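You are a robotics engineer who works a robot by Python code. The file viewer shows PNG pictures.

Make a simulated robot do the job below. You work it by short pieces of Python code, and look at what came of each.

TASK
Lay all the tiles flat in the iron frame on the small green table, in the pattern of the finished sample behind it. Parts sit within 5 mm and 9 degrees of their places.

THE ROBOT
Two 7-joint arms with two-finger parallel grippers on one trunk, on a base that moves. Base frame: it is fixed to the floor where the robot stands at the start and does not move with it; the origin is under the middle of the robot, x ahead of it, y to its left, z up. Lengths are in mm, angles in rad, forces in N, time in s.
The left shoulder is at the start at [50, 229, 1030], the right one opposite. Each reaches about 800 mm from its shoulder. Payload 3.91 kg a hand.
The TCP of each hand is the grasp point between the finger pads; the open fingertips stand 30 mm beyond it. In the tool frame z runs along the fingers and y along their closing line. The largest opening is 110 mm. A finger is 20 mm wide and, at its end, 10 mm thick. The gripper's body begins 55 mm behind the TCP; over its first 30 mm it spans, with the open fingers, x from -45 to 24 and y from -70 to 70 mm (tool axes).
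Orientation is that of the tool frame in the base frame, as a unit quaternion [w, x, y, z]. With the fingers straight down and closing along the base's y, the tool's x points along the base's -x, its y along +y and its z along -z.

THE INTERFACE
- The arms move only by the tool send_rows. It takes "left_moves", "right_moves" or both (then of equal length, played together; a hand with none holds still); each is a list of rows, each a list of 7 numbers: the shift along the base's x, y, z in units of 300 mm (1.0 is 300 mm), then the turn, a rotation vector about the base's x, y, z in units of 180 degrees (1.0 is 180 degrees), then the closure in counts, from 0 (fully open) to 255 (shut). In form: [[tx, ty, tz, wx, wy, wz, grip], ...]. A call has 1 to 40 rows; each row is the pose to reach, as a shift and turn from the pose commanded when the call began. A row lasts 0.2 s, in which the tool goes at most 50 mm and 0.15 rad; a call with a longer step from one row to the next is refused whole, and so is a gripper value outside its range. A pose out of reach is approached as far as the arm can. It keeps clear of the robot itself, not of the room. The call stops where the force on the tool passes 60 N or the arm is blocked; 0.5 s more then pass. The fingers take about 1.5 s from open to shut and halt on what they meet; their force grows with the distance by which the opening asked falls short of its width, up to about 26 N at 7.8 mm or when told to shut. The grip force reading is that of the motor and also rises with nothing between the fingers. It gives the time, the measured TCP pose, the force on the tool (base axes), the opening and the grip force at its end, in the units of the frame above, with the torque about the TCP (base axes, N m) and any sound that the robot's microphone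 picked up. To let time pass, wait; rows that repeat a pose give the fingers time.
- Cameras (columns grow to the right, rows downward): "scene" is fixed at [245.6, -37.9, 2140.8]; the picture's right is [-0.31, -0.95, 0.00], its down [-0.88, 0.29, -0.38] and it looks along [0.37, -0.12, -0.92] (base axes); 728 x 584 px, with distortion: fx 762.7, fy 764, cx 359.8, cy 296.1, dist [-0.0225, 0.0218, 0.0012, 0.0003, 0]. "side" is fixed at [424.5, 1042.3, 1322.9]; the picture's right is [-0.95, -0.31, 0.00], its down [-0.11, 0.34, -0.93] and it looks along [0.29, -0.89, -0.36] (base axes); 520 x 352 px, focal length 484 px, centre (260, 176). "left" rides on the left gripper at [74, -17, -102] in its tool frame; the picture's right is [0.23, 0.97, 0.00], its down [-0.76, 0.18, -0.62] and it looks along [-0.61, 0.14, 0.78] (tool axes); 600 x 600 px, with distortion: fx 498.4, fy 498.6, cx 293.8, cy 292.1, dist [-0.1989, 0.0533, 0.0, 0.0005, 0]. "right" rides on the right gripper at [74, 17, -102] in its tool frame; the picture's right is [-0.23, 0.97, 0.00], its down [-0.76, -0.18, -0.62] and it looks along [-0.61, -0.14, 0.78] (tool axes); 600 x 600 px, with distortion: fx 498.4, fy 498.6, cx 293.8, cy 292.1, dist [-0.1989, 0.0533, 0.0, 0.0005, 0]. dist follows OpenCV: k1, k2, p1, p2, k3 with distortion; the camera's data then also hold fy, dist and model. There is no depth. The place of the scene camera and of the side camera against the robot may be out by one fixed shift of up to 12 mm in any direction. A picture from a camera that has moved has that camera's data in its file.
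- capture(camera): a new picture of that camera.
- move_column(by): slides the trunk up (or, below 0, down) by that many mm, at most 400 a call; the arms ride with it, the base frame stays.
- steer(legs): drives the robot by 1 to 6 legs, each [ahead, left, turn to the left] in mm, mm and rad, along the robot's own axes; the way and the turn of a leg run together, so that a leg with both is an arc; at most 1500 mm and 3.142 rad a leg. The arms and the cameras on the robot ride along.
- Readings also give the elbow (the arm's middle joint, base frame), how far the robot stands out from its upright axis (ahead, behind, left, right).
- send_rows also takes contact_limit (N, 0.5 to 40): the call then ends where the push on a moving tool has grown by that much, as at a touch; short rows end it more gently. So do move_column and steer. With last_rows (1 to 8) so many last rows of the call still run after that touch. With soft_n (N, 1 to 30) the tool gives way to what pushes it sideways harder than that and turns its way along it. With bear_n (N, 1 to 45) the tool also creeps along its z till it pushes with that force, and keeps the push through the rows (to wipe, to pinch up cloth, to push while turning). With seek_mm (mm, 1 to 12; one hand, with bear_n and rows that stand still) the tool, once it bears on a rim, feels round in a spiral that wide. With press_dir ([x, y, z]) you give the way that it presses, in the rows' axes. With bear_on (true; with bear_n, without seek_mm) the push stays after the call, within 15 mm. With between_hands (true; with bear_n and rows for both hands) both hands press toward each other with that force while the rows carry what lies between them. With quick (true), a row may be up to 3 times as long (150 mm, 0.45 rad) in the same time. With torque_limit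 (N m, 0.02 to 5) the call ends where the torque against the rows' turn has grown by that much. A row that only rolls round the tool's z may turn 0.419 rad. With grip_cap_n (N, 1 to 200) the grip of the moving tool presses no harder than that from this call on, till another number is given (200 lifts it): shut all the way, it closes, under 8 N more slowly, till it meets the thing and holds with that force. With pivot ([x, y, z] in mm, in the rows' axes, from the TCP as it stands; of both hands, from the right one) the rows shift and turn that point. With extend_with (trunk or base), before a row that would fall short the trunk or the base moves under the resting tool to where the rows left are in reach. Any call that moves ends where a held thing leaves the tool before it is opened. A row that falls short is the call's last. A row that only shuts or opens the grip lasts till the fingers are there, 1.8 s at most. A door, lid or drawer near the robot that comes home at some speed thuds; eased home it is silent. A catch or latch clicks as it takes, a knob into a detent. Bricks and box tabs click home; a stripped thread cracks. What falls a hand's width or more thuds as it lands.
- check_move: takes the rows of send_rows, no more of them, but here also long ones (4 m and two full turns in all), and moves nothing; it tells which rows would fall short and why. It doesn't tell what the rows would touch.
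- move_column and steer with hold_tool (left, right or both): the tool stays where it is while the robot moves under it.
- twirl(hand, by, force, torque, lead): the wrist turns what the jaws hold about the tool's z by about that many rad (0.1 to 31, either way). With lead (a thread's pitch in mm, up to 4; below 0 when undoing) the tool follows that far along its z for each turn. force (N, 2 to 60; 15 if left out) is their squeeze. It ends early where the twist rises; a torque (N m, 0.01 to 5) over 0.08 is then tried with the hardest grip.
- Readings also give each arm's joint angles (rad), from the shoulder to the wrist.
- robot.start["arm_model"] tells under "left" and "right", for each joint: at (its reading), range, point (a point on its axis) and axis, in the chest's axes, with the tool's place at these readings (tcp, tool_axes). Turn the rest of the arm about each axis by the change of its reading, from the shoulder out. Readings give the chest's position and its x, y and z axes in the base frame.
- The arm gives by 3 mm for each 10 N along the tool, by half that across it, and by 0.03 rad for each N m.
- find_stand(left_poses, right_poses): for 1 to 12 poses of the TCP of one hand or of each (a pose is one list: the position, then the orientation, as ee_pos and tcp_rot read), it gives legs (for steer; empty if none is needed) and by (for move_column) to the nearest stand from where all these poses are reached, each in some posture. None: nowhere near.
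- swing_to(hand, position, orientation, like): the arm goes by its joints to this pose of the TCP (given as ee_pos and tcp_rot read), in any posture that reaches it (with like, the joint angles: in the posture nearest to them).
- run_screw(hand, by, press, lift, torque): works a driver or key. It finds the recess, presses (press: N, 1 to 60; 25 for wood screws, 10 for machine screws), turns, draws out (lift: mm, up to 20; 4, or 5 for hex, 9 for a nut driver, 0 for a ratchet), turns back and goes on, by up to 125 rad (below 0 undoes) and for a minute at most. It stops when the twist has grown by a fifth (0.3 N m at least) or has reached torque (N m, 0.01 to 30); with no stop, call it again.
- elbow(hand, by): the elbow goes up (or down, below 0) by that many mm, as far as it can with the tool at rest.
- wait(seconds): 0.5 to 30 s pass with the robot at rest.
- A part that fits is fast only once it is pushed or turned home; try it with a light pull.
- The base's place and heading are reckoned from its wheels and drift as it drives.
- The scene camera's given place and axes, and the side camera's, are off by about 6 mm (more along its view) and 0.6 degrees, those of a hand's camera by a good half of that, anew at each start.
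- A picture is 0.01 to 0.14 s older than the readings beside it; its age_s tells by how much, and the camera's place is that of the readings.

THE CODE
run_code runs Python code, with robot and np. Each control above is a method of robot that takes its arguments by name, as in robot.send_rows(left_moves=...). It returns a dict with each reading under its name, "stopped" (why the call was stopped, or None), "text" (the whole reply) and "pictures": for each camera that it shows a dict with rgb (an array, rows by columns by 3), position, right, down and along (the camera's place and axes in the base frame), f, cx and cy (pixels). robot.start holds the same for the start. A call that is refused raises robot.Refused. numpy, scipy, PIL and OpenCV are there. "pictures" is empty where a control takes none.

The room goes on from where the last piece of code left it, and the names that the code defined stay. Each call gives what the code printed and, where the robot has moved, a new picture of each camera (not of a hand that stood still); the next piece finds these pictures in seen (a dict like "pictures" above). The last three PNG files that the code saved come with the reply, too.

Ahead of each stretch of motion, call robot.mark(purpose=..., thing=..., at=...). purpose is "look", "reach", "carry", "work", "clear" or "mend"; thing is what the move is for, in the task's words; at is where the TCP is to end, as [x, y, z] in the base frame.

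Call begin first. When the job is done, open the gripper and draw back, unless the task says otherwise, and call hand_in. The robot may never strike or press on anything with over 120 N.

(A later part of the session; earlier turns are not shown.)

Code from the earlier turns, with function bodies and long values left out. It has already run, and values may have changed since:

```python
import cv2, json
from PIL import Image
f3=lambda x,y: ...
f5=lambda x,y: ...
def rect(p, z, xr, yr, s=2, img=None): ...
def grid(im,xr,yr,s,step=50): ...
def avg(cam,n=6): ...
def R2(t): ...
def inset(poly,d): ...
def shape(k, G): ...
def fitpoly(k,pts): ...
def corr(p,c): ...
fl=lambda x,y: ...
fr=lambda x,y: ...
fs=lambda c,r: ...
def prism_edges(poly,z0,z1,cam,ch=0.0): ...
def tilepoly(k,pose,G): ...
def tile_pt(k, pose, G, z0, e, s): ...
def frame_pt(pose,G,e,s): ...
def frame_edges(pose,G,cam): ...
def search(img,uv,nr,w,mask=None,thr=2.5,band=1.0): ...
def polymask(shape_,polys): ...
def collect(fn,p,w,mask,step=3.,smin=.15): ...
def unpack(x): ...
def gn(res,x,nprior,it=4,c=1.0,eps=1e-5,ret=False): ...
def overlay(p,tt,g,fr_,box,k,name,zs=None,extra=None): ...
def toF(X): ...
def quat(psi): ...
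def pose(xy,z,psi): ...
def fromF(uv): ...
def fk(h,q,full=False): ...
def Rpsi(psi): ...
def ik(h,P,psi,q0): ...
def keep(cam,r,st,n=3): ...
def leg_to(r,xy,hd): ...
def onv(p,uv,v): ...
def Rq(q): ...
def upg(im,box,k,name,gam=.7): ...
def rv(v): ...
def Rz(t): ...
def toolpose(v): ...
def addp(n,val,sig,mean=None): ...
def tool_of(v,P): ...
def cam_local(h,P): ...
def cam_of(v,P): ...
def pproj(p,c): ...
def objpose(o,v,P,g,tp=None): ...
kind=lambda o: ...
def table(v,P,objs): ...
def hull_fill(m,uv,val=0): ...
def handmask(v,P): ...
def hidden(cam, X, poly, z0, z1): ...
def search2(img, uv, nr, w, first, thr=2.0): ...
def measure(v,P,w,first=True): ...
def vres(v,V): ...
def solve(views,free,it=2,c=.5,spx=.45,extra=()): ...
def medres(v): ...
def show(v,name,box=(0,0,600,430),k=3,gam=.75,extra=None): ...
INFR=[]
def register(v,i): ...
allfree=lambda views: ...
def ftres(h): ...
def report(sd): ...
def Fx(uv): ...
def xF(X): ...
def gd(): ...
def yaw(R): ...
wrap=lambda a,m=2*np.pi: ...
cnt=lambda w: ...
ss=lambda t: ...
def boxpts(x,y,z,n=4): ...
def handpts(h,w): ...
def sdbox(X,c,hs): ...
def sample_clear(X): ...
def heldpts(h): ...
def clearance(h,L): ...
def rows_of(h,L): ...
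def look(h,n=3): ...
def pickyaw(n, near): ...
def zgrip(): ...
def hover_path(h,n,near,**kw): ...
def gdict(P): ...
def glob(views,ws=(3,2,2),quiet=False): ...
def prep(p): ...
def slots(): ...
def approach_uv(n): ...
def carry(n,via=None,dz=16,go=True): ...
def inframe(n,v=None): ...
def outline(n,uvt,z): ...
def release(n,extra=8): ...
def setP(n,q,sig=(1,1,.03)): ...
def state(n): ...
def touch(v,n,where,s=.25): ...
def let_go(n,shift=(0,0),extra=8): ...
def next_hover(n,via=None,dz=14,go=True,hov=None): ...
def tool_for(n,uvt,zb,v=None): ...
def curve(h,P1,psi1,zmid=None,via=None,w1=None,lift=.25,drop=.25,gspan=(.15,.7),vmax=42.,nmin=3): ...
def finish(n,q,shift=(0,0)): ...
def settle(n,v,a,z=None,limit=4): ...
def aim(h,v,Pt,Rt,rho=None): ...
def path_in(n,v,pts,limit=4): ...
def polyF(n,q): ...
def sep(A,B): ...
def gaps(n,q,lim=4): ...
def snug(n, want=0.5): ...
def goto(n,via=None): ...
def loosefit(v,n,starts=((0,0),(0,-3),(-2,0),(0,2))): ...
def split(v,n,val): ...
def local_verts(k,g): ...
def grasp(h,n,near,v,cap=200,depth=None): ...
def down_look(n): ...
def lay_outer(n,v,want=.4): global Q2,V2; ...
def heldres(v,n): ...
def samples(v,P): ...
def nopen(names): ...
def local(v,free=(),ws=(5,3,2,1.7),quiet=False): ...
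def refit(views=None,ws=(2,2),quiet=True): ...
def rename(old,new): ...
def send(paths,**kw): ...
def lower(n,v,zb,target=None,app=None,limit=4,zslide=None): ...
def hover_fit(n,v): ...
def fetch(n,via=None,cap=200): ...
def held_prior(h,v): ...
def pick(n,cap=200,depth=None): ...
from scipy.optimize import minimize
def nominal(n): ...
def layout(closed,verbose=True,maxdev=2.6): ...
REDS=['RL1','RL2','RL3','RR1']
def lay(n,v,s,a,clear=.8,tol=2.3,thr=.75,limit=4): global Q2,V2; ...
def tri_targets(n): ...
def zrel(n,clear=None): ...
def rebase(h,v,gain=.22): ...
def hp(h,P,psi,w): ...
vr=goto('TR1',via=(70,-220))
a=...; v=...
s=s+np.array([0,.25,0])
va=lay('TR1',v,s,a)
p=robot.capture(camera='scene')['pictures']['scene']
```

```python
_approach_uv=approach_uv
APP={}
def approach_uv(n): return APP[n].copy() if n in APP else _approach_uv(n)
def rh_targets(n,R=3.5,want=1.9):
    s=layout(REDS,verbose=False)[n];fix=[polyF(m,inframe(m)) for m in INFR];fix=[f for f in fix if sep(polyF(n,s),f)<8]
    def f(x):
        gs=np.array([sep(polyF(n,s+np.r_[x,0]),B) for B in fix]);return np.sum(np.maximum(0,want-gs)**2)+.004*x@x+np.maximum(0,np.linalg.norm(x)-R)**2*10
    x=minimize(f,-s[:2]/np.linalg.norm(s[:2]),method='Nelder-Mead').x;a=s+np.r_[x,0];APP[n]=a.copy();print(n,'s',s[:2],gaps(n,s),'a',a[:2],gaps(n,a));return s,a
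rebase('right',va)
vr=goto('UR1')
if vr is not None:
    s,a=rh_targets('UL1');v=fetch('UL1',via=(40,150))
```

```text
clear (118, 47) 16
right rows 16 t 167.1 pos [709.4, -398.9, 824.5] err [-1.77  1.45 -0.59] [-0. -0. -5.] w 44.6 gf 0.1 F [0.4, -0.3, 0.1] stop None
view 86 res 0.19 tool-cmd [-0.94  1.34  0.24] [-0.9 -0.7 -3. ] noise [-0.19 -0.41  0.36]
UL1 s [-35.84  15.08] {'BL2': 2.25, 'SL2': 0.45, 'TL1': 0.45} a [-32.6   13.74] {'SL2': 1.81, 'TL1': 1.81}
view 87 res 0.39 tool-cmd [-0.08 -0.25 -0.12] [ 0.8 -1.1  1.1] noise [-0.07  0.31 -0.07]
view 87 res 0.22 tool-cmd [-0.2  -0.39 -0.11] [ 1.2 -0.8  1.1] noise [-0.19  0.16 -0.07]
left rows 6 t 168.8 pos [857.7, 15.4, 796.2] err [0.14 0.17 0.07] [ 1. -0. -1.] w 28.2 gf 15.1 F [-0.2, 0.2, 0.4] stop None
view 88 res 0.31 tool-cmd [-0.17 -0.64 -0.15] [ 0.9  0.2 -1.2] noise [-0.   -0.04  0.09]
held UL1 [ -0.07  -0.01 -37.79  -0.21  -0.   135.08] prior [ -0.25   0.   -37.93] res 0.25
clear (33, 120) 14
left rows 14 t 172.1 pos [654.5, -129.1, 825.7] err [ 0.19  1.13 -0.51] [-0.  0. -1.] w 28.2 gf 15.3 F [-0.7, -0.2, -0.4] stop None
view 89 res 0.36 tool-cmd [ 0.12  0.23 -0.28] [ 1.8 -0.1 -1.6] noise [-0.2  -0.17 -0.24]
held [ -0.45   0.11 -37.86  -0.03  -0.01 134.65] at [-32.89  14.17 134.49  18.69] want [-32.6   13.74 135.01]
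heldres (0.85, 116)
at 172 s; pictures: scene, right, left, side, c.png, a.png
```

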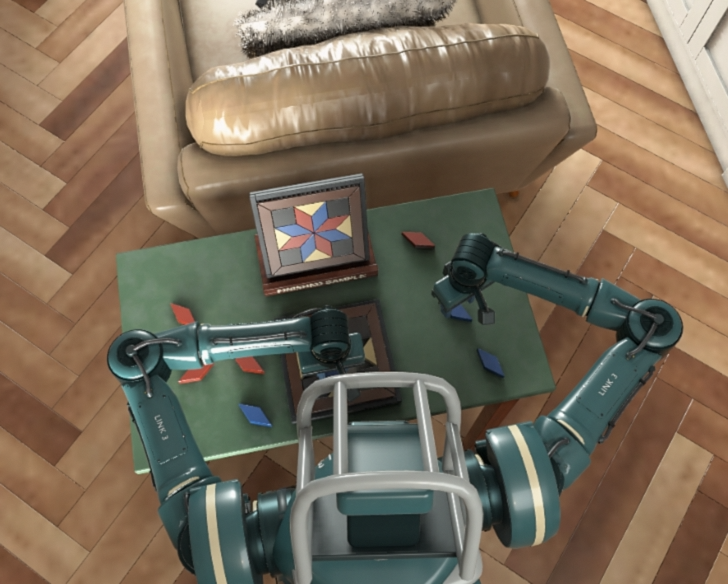

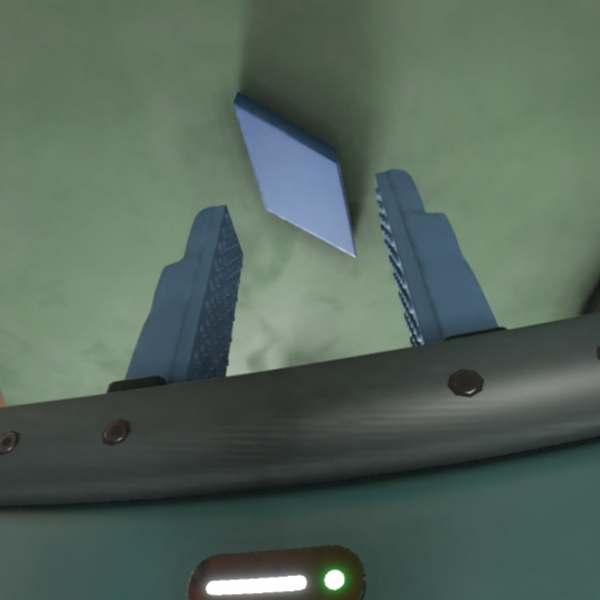

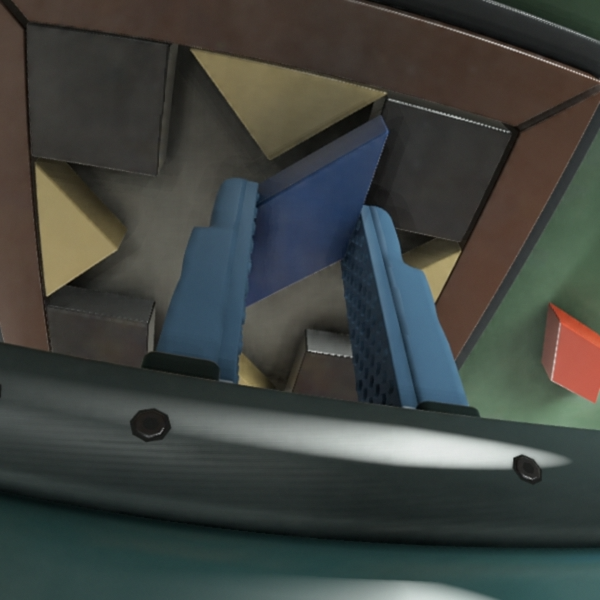

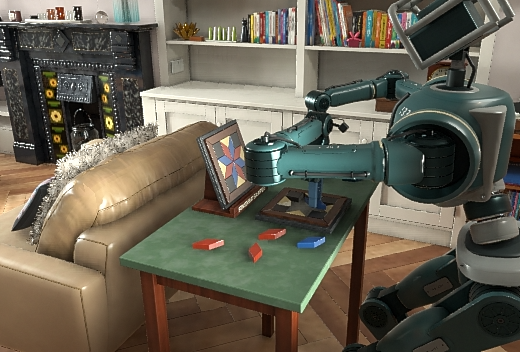

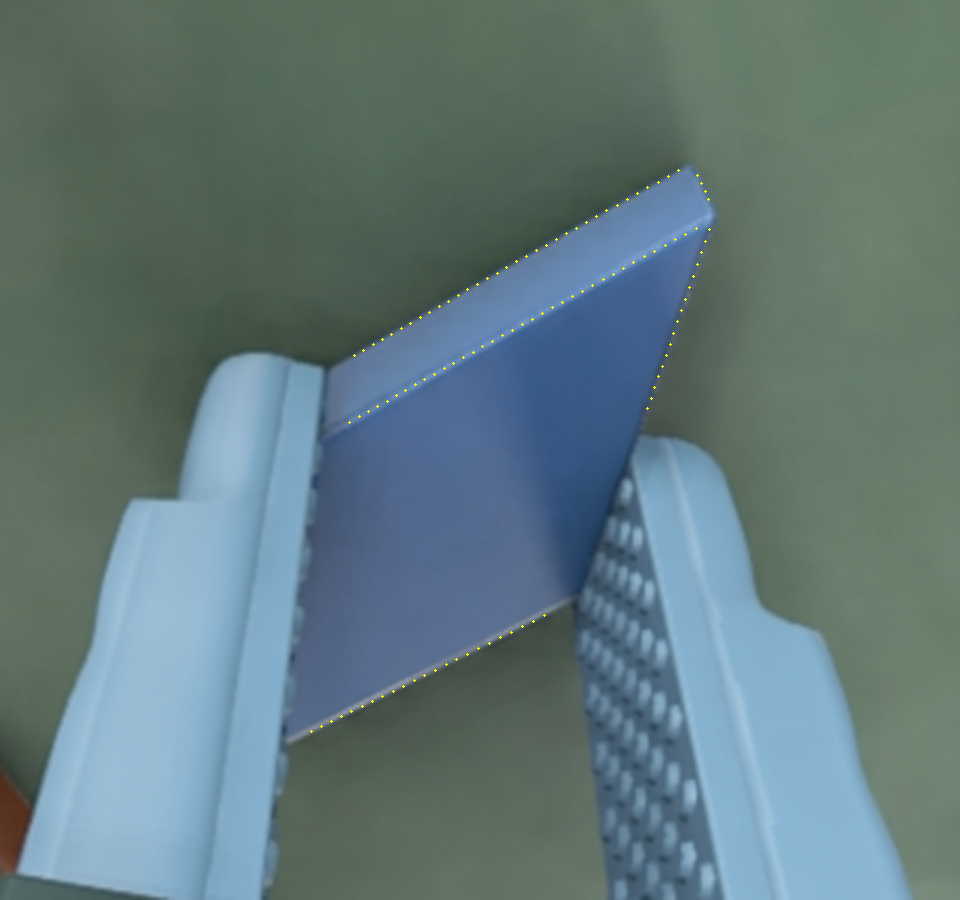

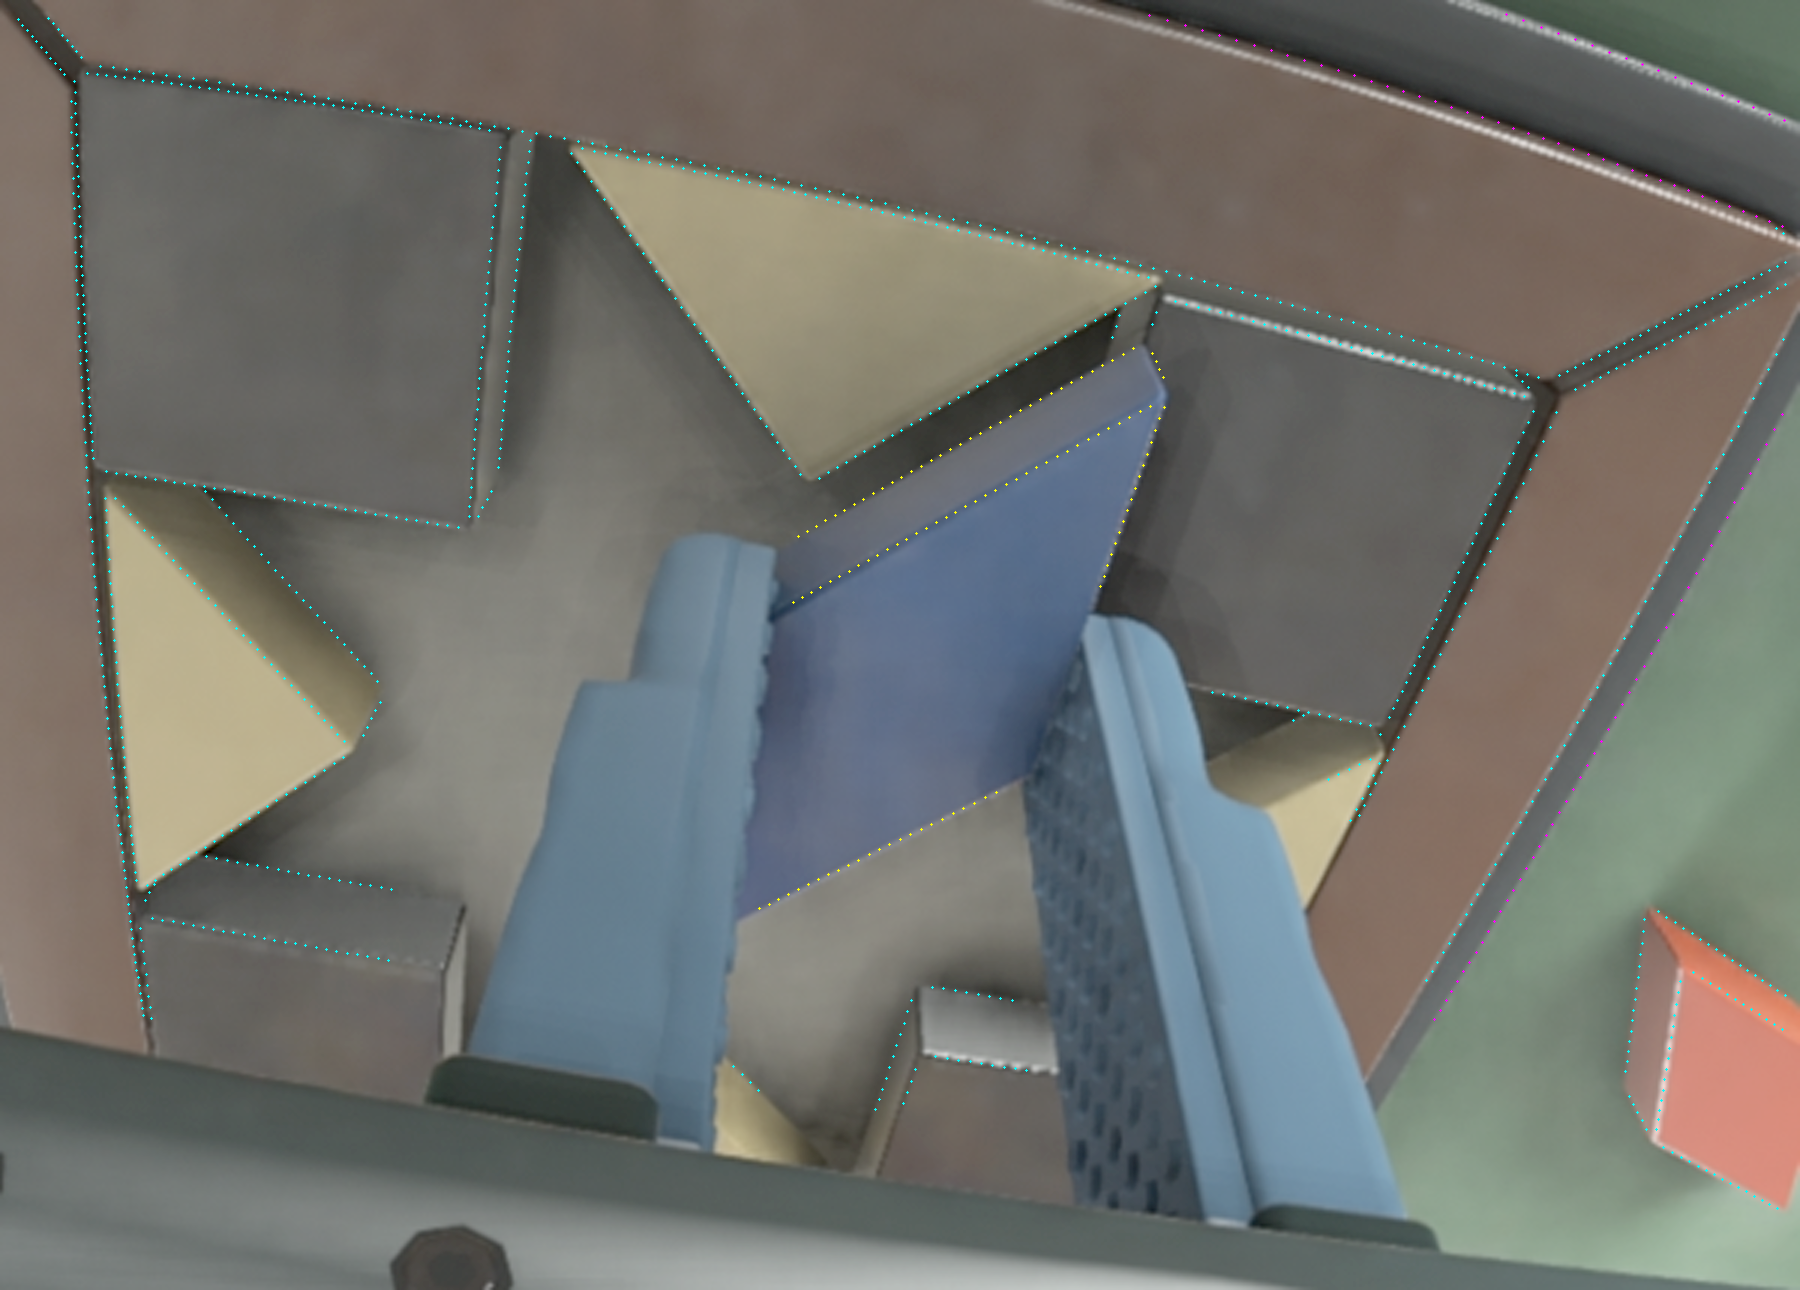

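```python
s2=s.copy();s2[:2]+=.6*s[:2]/np.linalg.norm(s[:2]);va=lay('UL1',v,s2,a)
```

```text
target [-36.39  15.32] {'BL2': 1.69, 'SL2': 0.21, 'TL1': 0.22} approach [-32.6   13.74] {'SL2': 1.81, 'TL1': 1.81}
left rows 8 t 173.8 pos [651.9, -129.2, 815.7] err [ 0.86 -0.66  0.59] [ 3. -2. -1.] w 28.2 gf 15.1 F [-0.8, 0.0, -1.3] stop None
view 90 res 0.41 tool-cmd [ 0.42 -0.24  0.17] [ 2.5 -1.3 -0.6] noise [-0.55  0.24 -0.48]
down [-36.22  15.09 135.17   8.12] (0.87, 82) torque [0.04, 0.04, -0.03]
gaps {'BL2': 1.83, 'SL2': 0.54, 'TL1': 0.09} zb 7.8
left rows 1 t 174.4 pos [651.9, -129.1, 815.7] err [ 0.77 -0.51  0.55] [ 3. -2. -1.] w 37.1 gf 0.1 F [0.4, 0.1, 0.3] stop None
view 91 res 0.41 tool-cmd [ 0.3  -0.11  0.11] [ 1.6 -0.3 -0.5] noise [-0.57  0.22 -0.5 ]
UL1 [-36.3  15. ] off [ 0.7 -0.3] 0.0 deg
gaps {'BL2': 1.83, 'SL2': 0.5, 'TL1': 0.12}
at 174 s; pictures: scene, left, side, b.png
```

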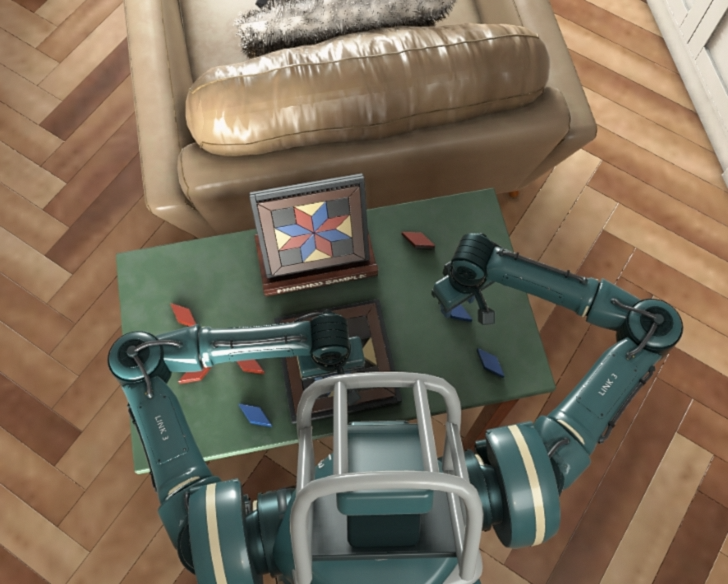

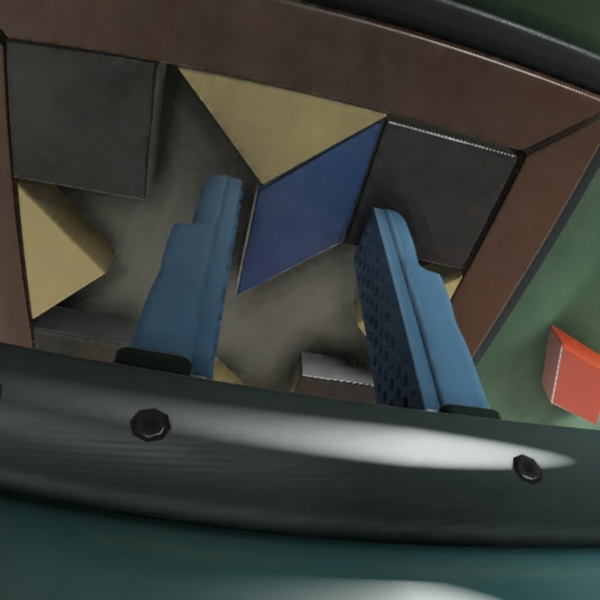

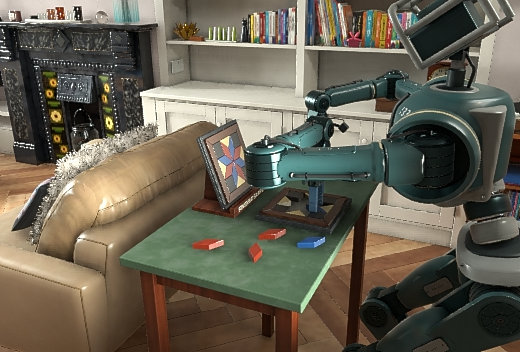

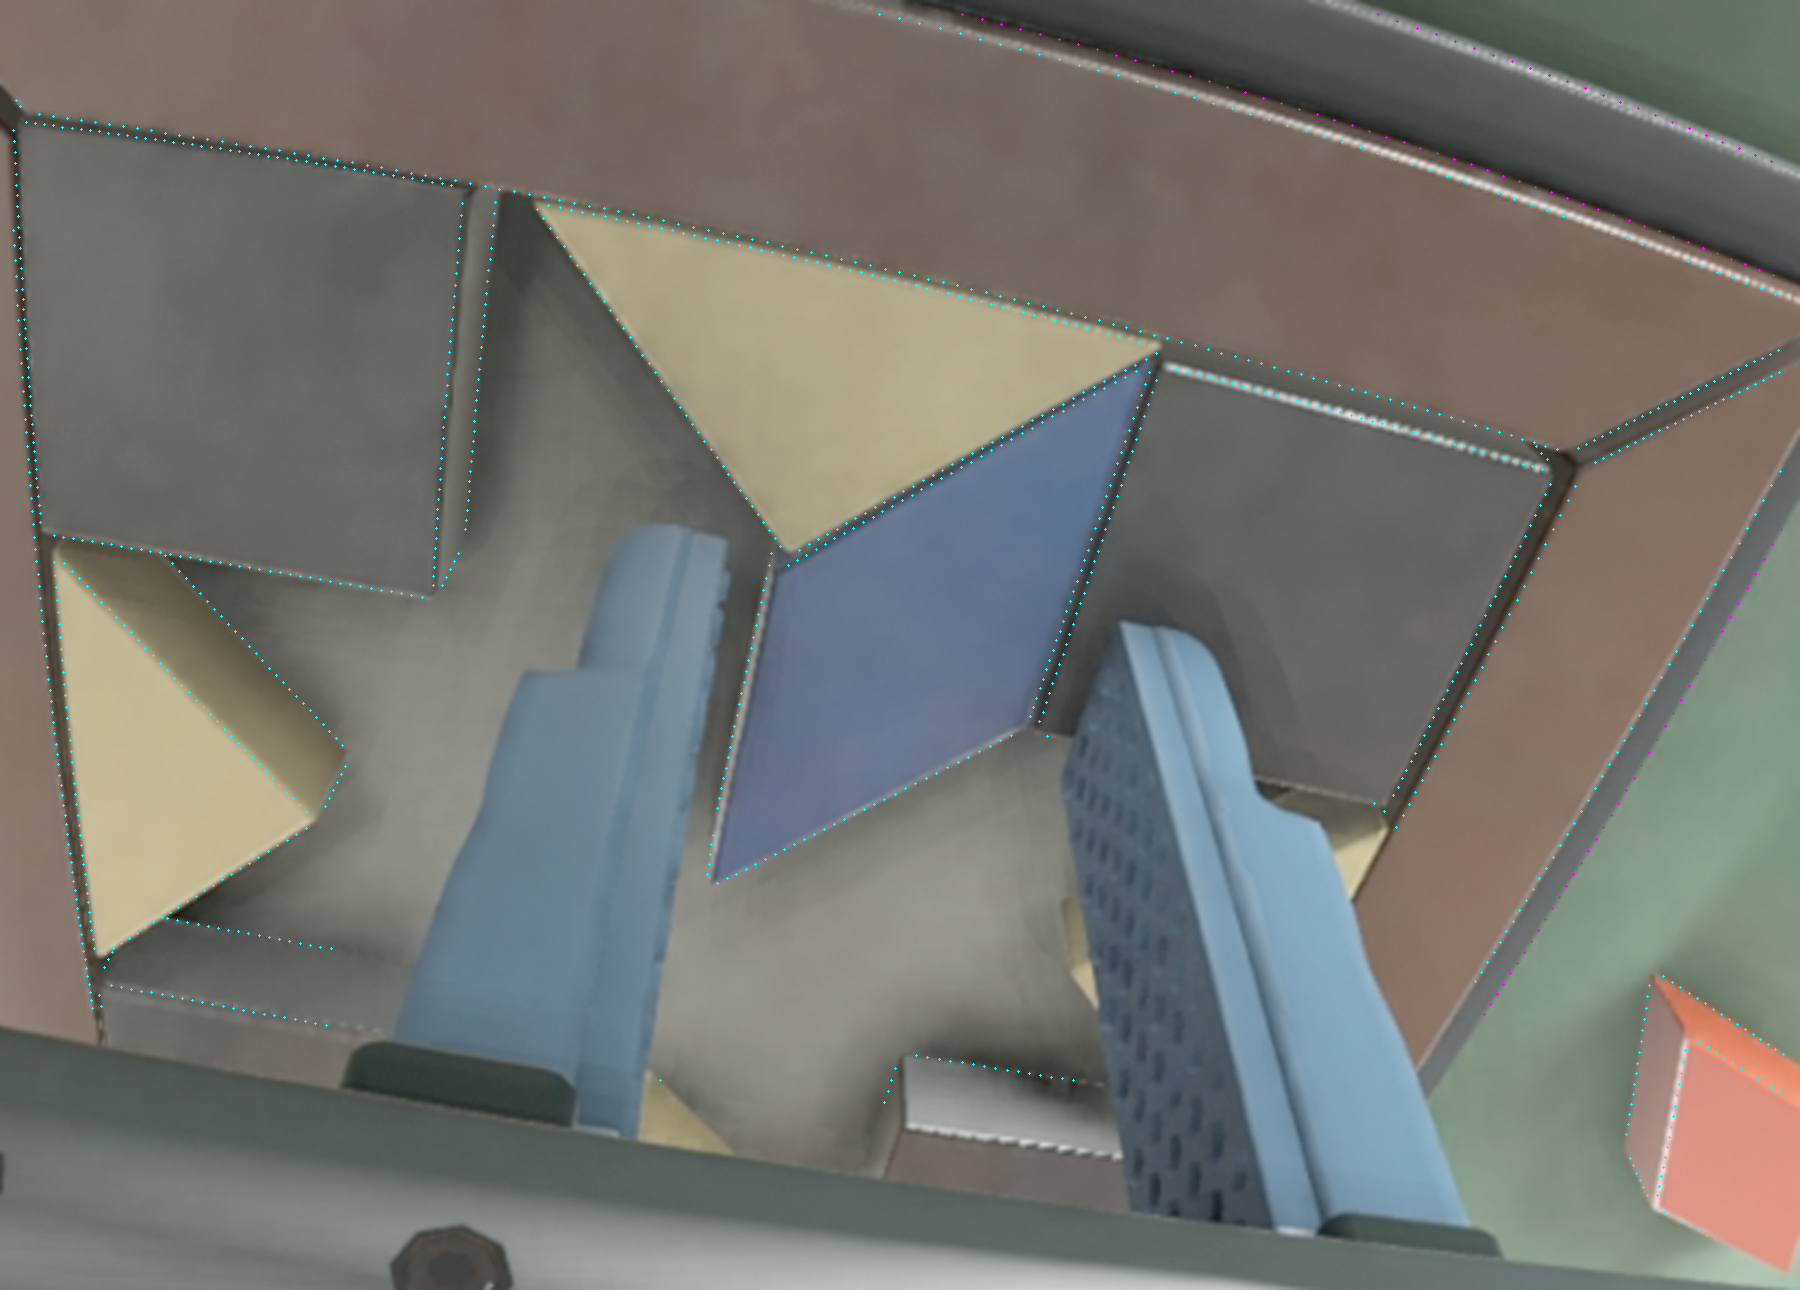

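```python
vl=goto('UL2')
if vl is not None:
    s,a=rh_targets('UR1');v=fetch('UR1')
```

```text
clear (176, 122) 8
left rows 8 t 176.3 pos [629.4, 28.3, 825.8] err [ 0.23 -0.04  0.71] [ 1. -4. -1.] w 44.5 gf 0.0 F [-0.4, -1.4, -1.1] stop None
view 92 res 0.33 tool-cmd [0.8  0.46 0.66] [-0.2 -3.   0.2] noise [-0.08  0.18  0.2 ]
UR1 s [-16.52 -36.74] {'BR2': 1.47, 'SR2': 0.44, 'TR2': 0.44, 'UL1': 2.44} a [-15.81 -35.45] {'BR2': 2.76, 'SR2': 1.16, 'TR2': 0.85, 'UL1': 1.15}
view 93 res 0.25 tool-cmd [-0.82  0.96  0.71] [-0.4 -0.7 -3.1] noise [-0.28 -0.36  0.58]
view 93 res 0.17 tool-cmd [-0.61  1.4   0.51] [-0.4 -0.8 -3.6] noise [-0.07  0.09  0.37]
right rows 6 t 178.5 pos [710.8, -399.6, 796.1] err [-0.73  0.7   0.18] [-2.  0.  4.] w 28.1 gf 15.4 F [-0.1, 1.3, -0.1] stop None
view 94 res nan tool-cmd [-0.15  0.51 -0.33] [-1.  -0.8  4.9] noise [0. 0. 0.]
held UR1 [  0.44   0.05 -37.5    0.15   0.05  -0.24] prior [ -0.06   0.   -37.54] res 0.2
clear (112, 56) 12
right rows 12 t 181.2 pos [664.4, -182.4, 825.5] err [-0.72 -1.09 -0.42] [-1. -3. -1.] w 28.1 gf 15.1 F [0.1, -0.3, -0.3] stop None
view 95 res 0.52 tool-cmd [-0.02 -0.04 -1.07] [-0.5 -2.8  0.2] noise [ 0.83  0.06 -0.06]
held [  0.08   0.02 -37.61  -0.17  -0.01  -0.01] at [-15.95 -35.76  45.25  17.86] want [-15.81 -35.45 225.02]
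heldres (0.84, 112)
at 181 s; pictures: scene, right, left, side, c.png, a.png
```

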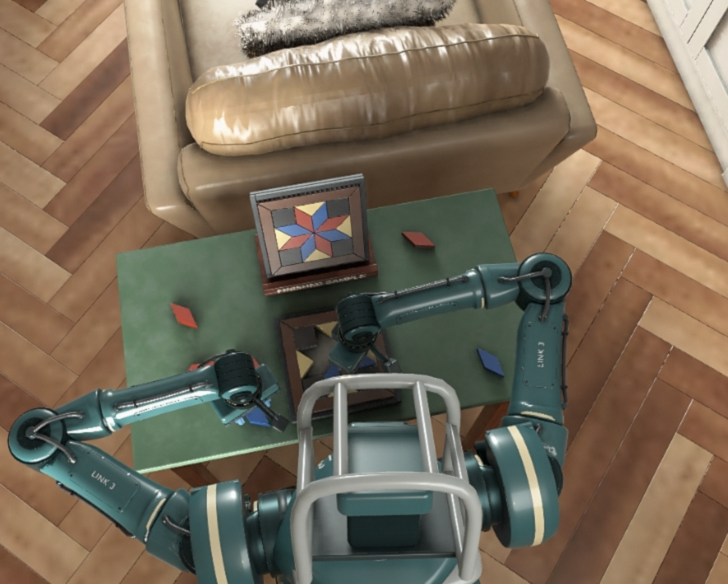

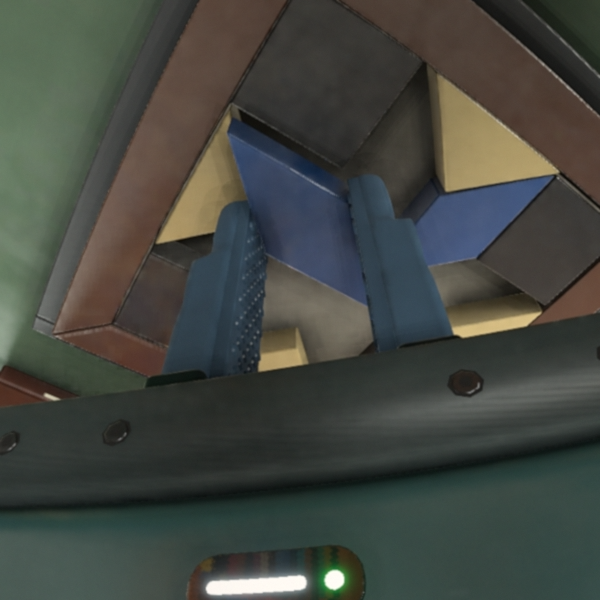

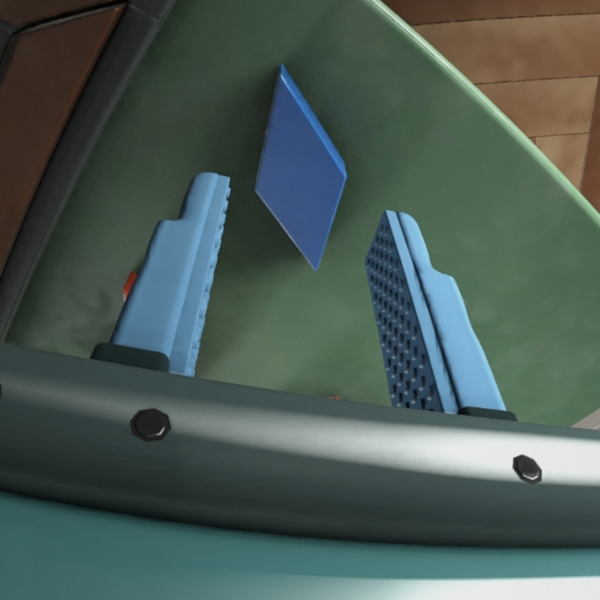

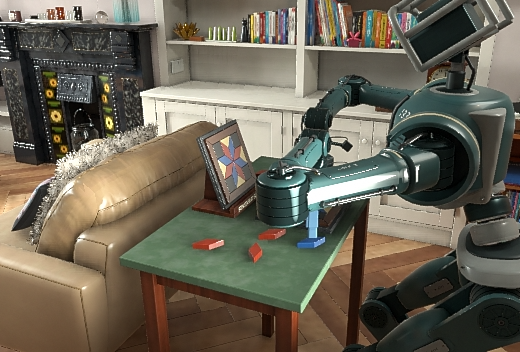

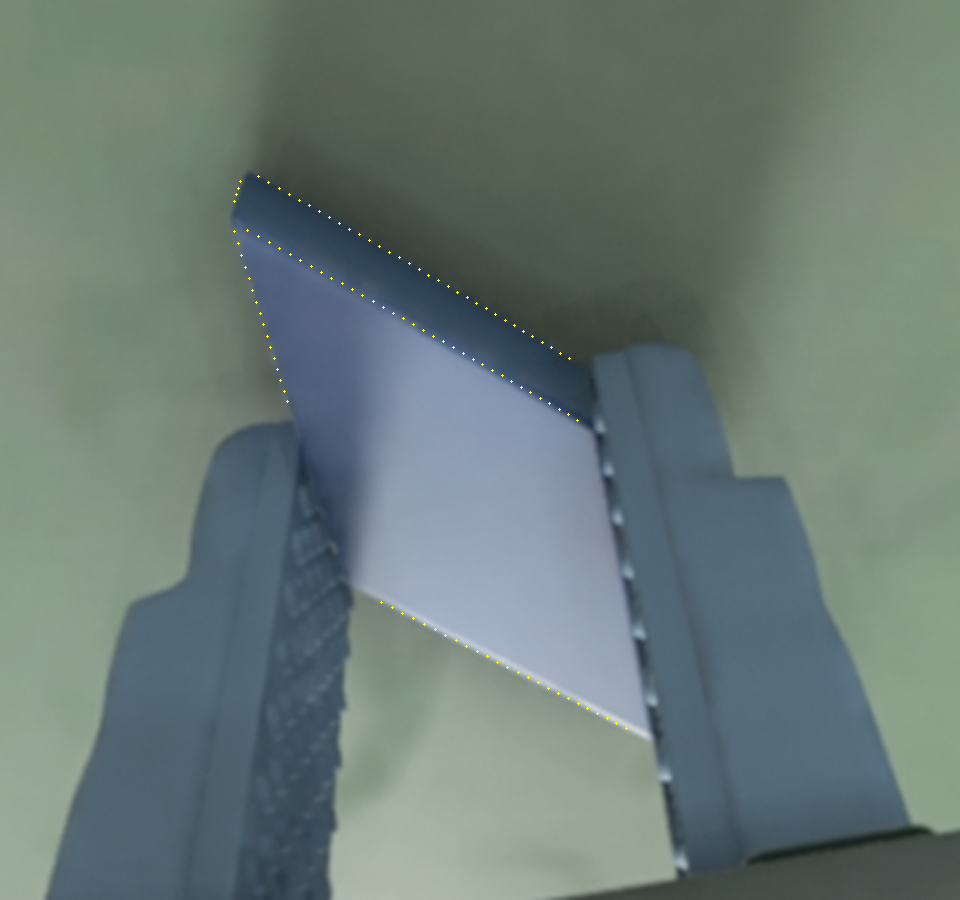

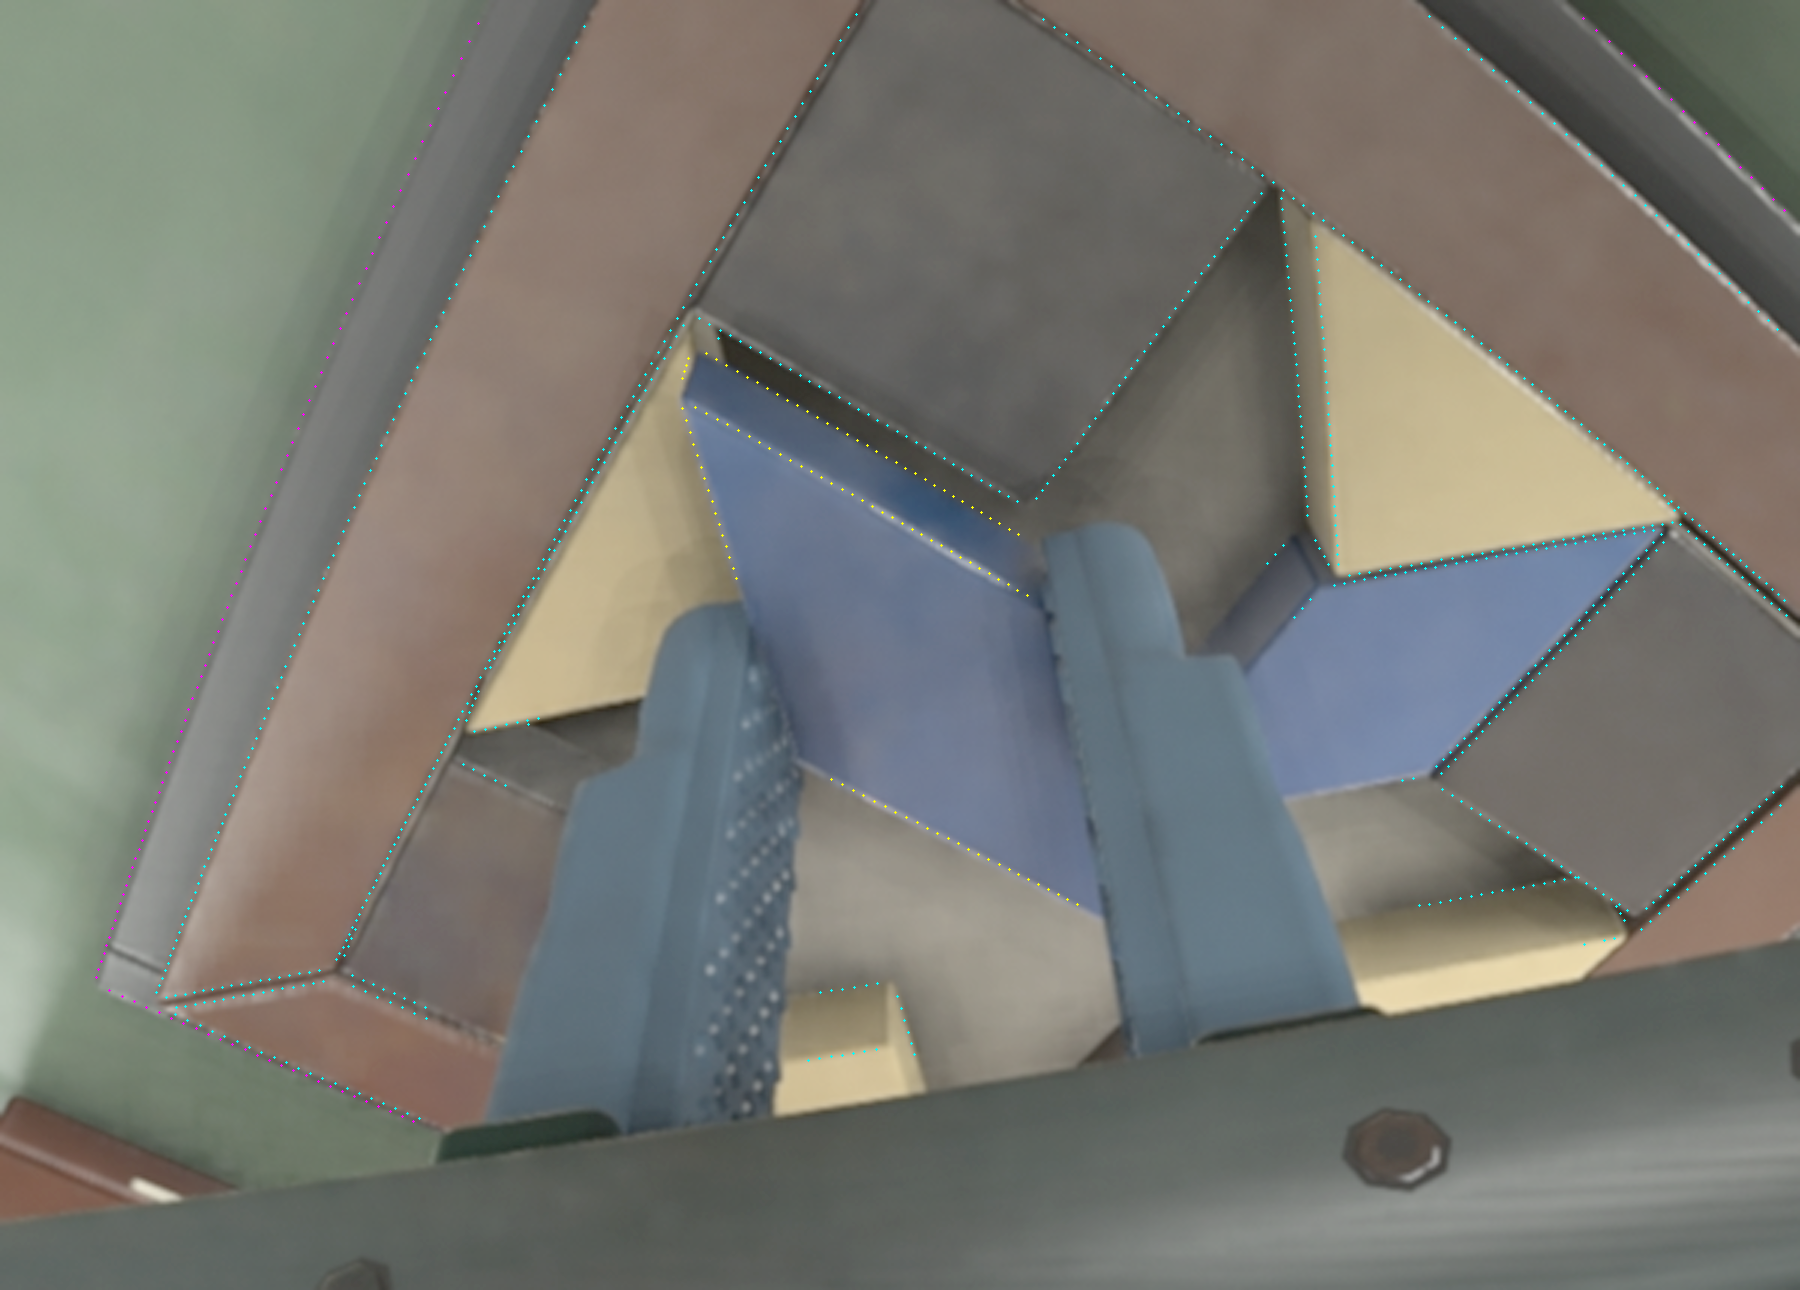

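```python
s2=s.copy();s2[:2]+=.4*s[:2]/np.linalg.norm(s[:2]);va=lay('UR1',v,s2,a)
```

```text
target [-16.69 -37.1 ] {'BR2': 1.1, 'SR2': 0.27, 'TR2': 0.29, 'UL1': 2.81} approach [-15.81 -35.45] {'BR2': 2.76, 'SR2': 1.16, 'TR2': 0.85, 'UL1': 1.15}
right rows 8 t 183.0 pos [665.0, -181.5, 816.4] err [0.78 1.08 1.05] [-1. -2.  4.] w 28.1 gf 15.0 F [0.0, -0.9, -1.3] stop None
view 96 res 0.52 tool-cmd [0.85 0.39 0.42] [-1.  -1.7  4.8] noise [ 0.49 -0.38 -0.56]
down [-16.13 -36.9   45.09   8.83] (0.94, 80) torque [-0.03, 0.02, -0.01]
gaps {'BR2': 1.28, 'SR2': 0.88, 'TR2': -0.01, 'UL1': 2.58} zb 8.0
right rows 1 t 183.6 pos [663.7, -181.3, 815.2] err [-0.71  1.19 -0.25] [-1. -1.  3.] w 37.0 gf 0.0 F [0.1, -0.9, 0.3] stop None
view 97 res 0.52 tool-cmd [-0.29  0.6   0.34] [ 0.1 -1.3  3.1] noise [ 0.2  -0.26 -0.18]
UR1 [-16.9 -36.6] off [-1.6  0.4] 0.6 deg
gaps {'BR2': 1.51, 'SR2': 0.43, 'TR2': 0.47, 'UL1': 2.11}
at 184 s; pictures: scene, right, side, b.png
```

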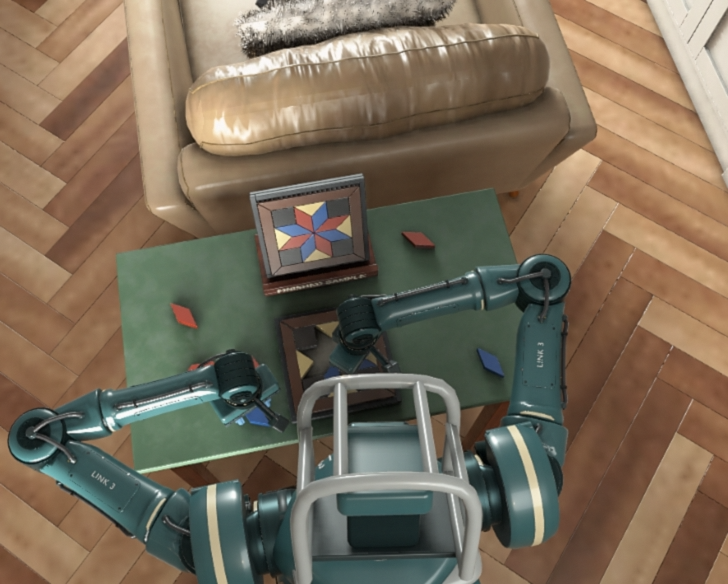

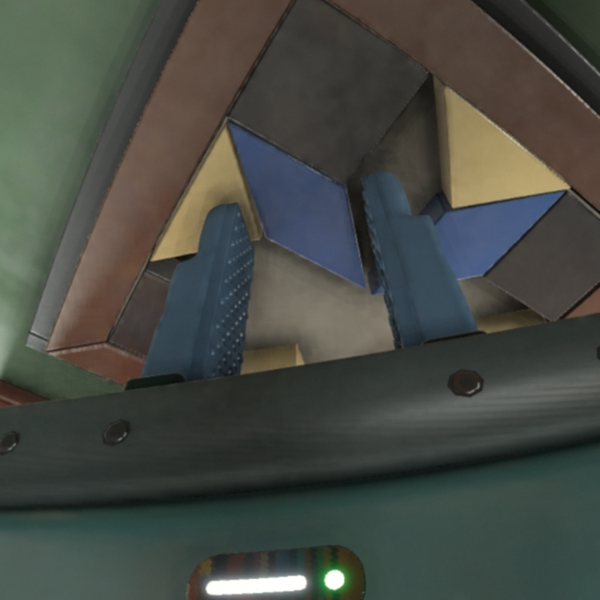

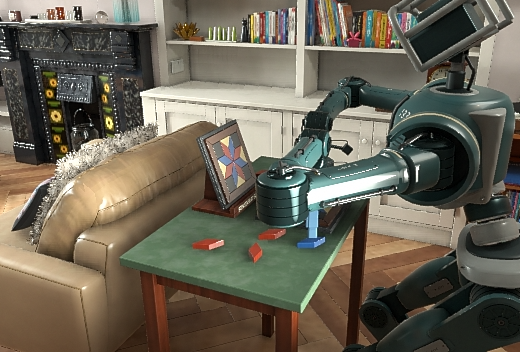

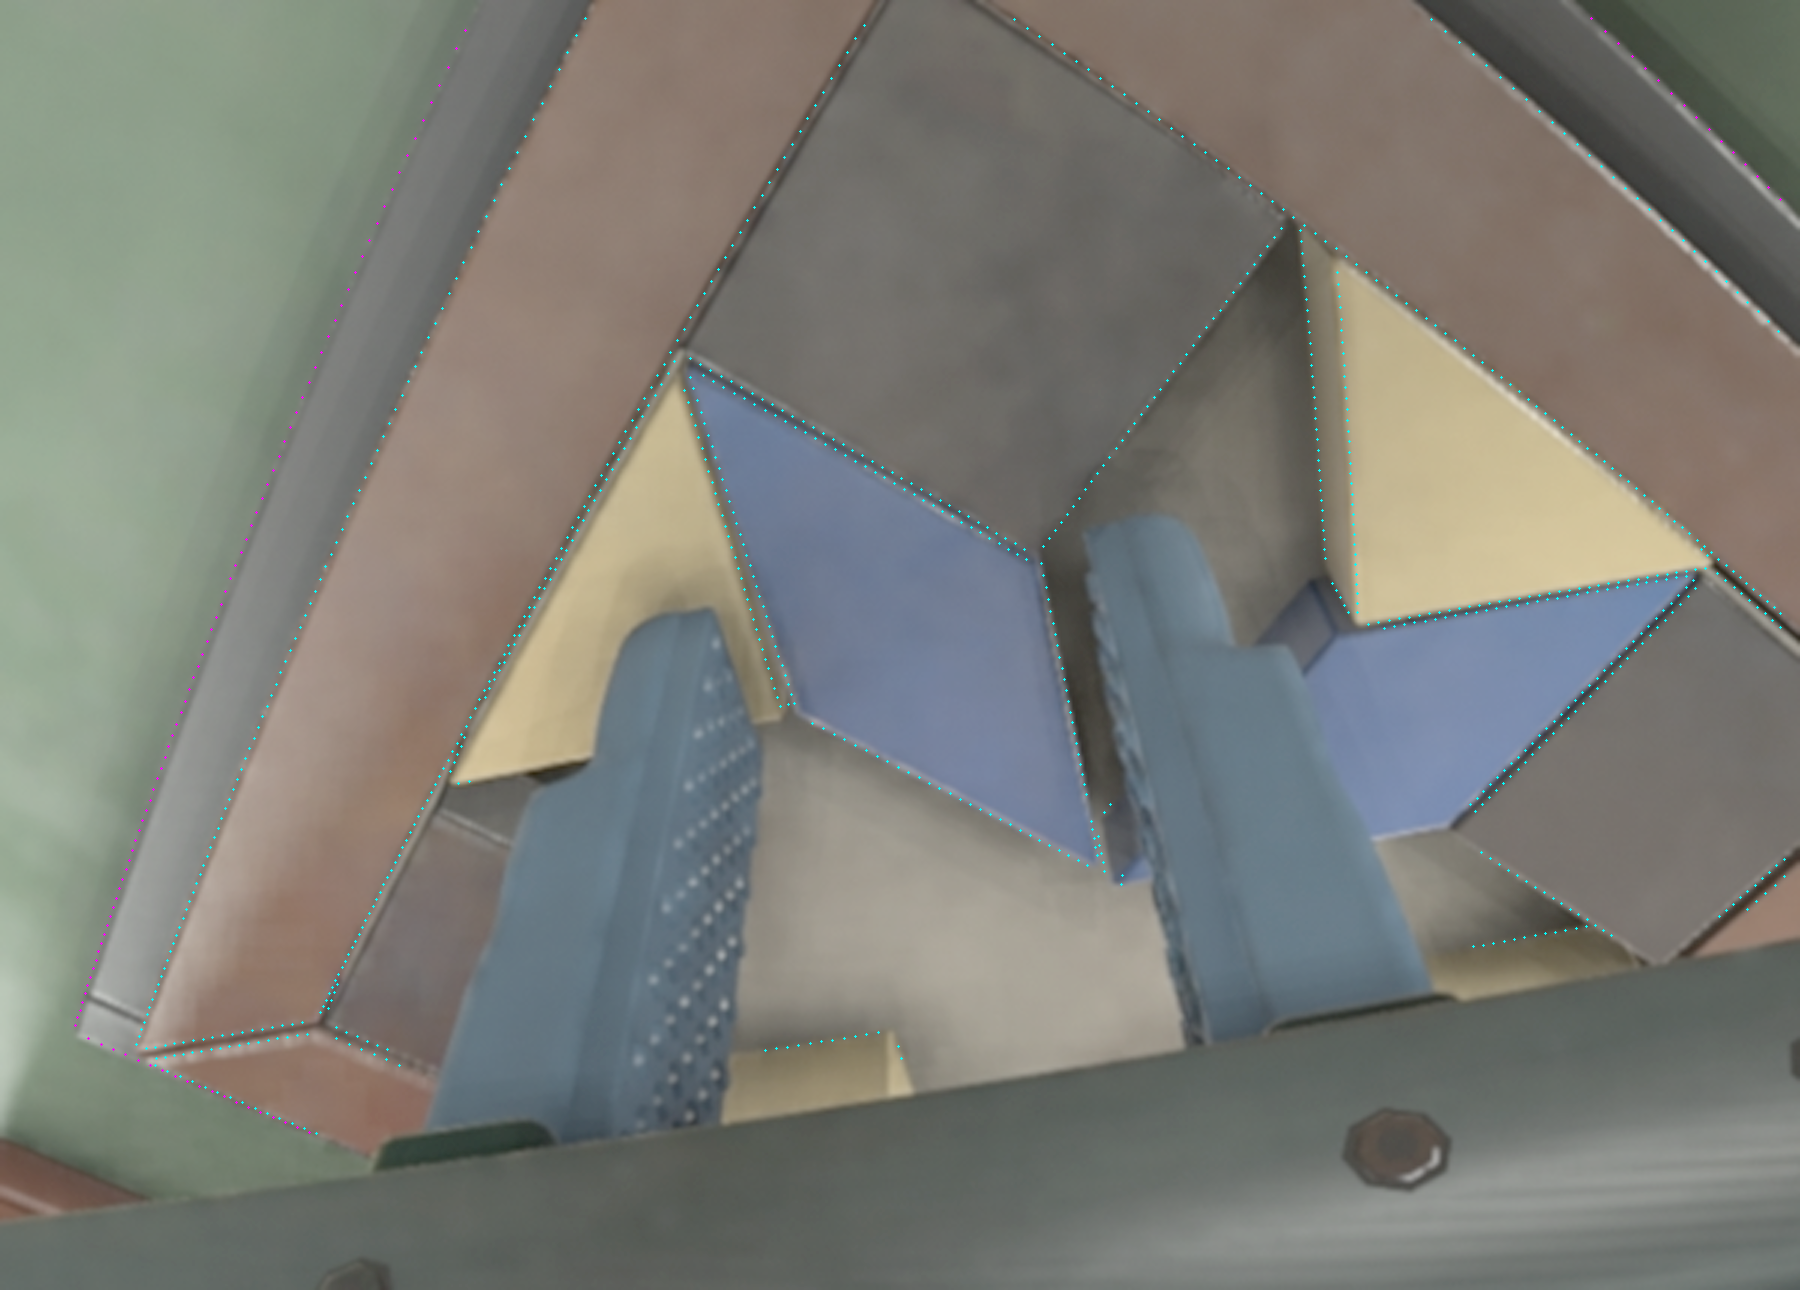

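```python
vr=goto('UR2')
if vr is not None:
    s,a=rh_targets('UL2');v=fetch('UL2')
```

```text
clear (128, 57) 13
right rows 13 t 186.7 pos [592.6, -425.4, 823.7] err [ 1.75  0.14 -1.39] [-4.  0.  1.] w 44.2 gf 0.0 F [-0.2, 0.1, 0.7] stop None
view 98 res 0.25 tool-cmd [ 1.04  0.89 -0.55] [-4.5 -0.   3.2] noise [0.18 0.03 0.29]
UL2 s [16.46 37.9 ] {'BL1': 0.24, 'SL1': 0.54, 'TR1': 0.88} a [15.12 35.13] {'BL1': 3.0, 'SL1': 1.88, 'TR1': 1.88, 'UL1': 2.02, 'UR1': 3.46}
view 99 res 0.41 tool-cmd [0.6  0.21 0.39] [ 0.3 -2.2 -0.5] noise [-0.07  0.14  0.27]
view 99 res 0.38 tool-cmd [0.68 0.2  0.35] [ 0.4 -2.2 -0.7] noise [0.01 0.13 0.23]
left rows 6 t 188.5 pos [629.6, 29.4, 797.0] err [0.58 1.15 1.02] [ 3. -2. -3.] w 28.5 gf 15.4 F [-0.5, 0.7, -0.2] stop None
view 100 res 0.32 tool-cmd [0.75 0.43 0.02] [ 2.8 -1.  -2.4] noise [-0.29 -0.12 -0.54]
held UL2 [ -0.52   0.05 -38.07   0.1    0.23  -0.1 ] prior [ -0.73   0.   -37.95] res 0.25
clear (111, 160) 9
left rows 9 t 190.7 pos [705.7, -113.8, 827.1] err [1.21 0.23 0.61] [ 2.  5. -2.] w 28.5 gf 15.1 F [-0.2, 0.8, 0.0] stop None
view 101 res 0.47 tool-cmd [ 0.93 -0.06  0.06] [ 1.3  4.5 -0.9] noise [-0.43 -0.45 -0.58]
held [ -0.42   0.06 -38.04  -0.     0.19  -0.02] at [15.93 35.29 45.03 19.13] want [15.12 35.13 45.  ]
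heldres (0.77, 128)
at 191 s; pictures: scene, right, left, side, c.png, a.png
```

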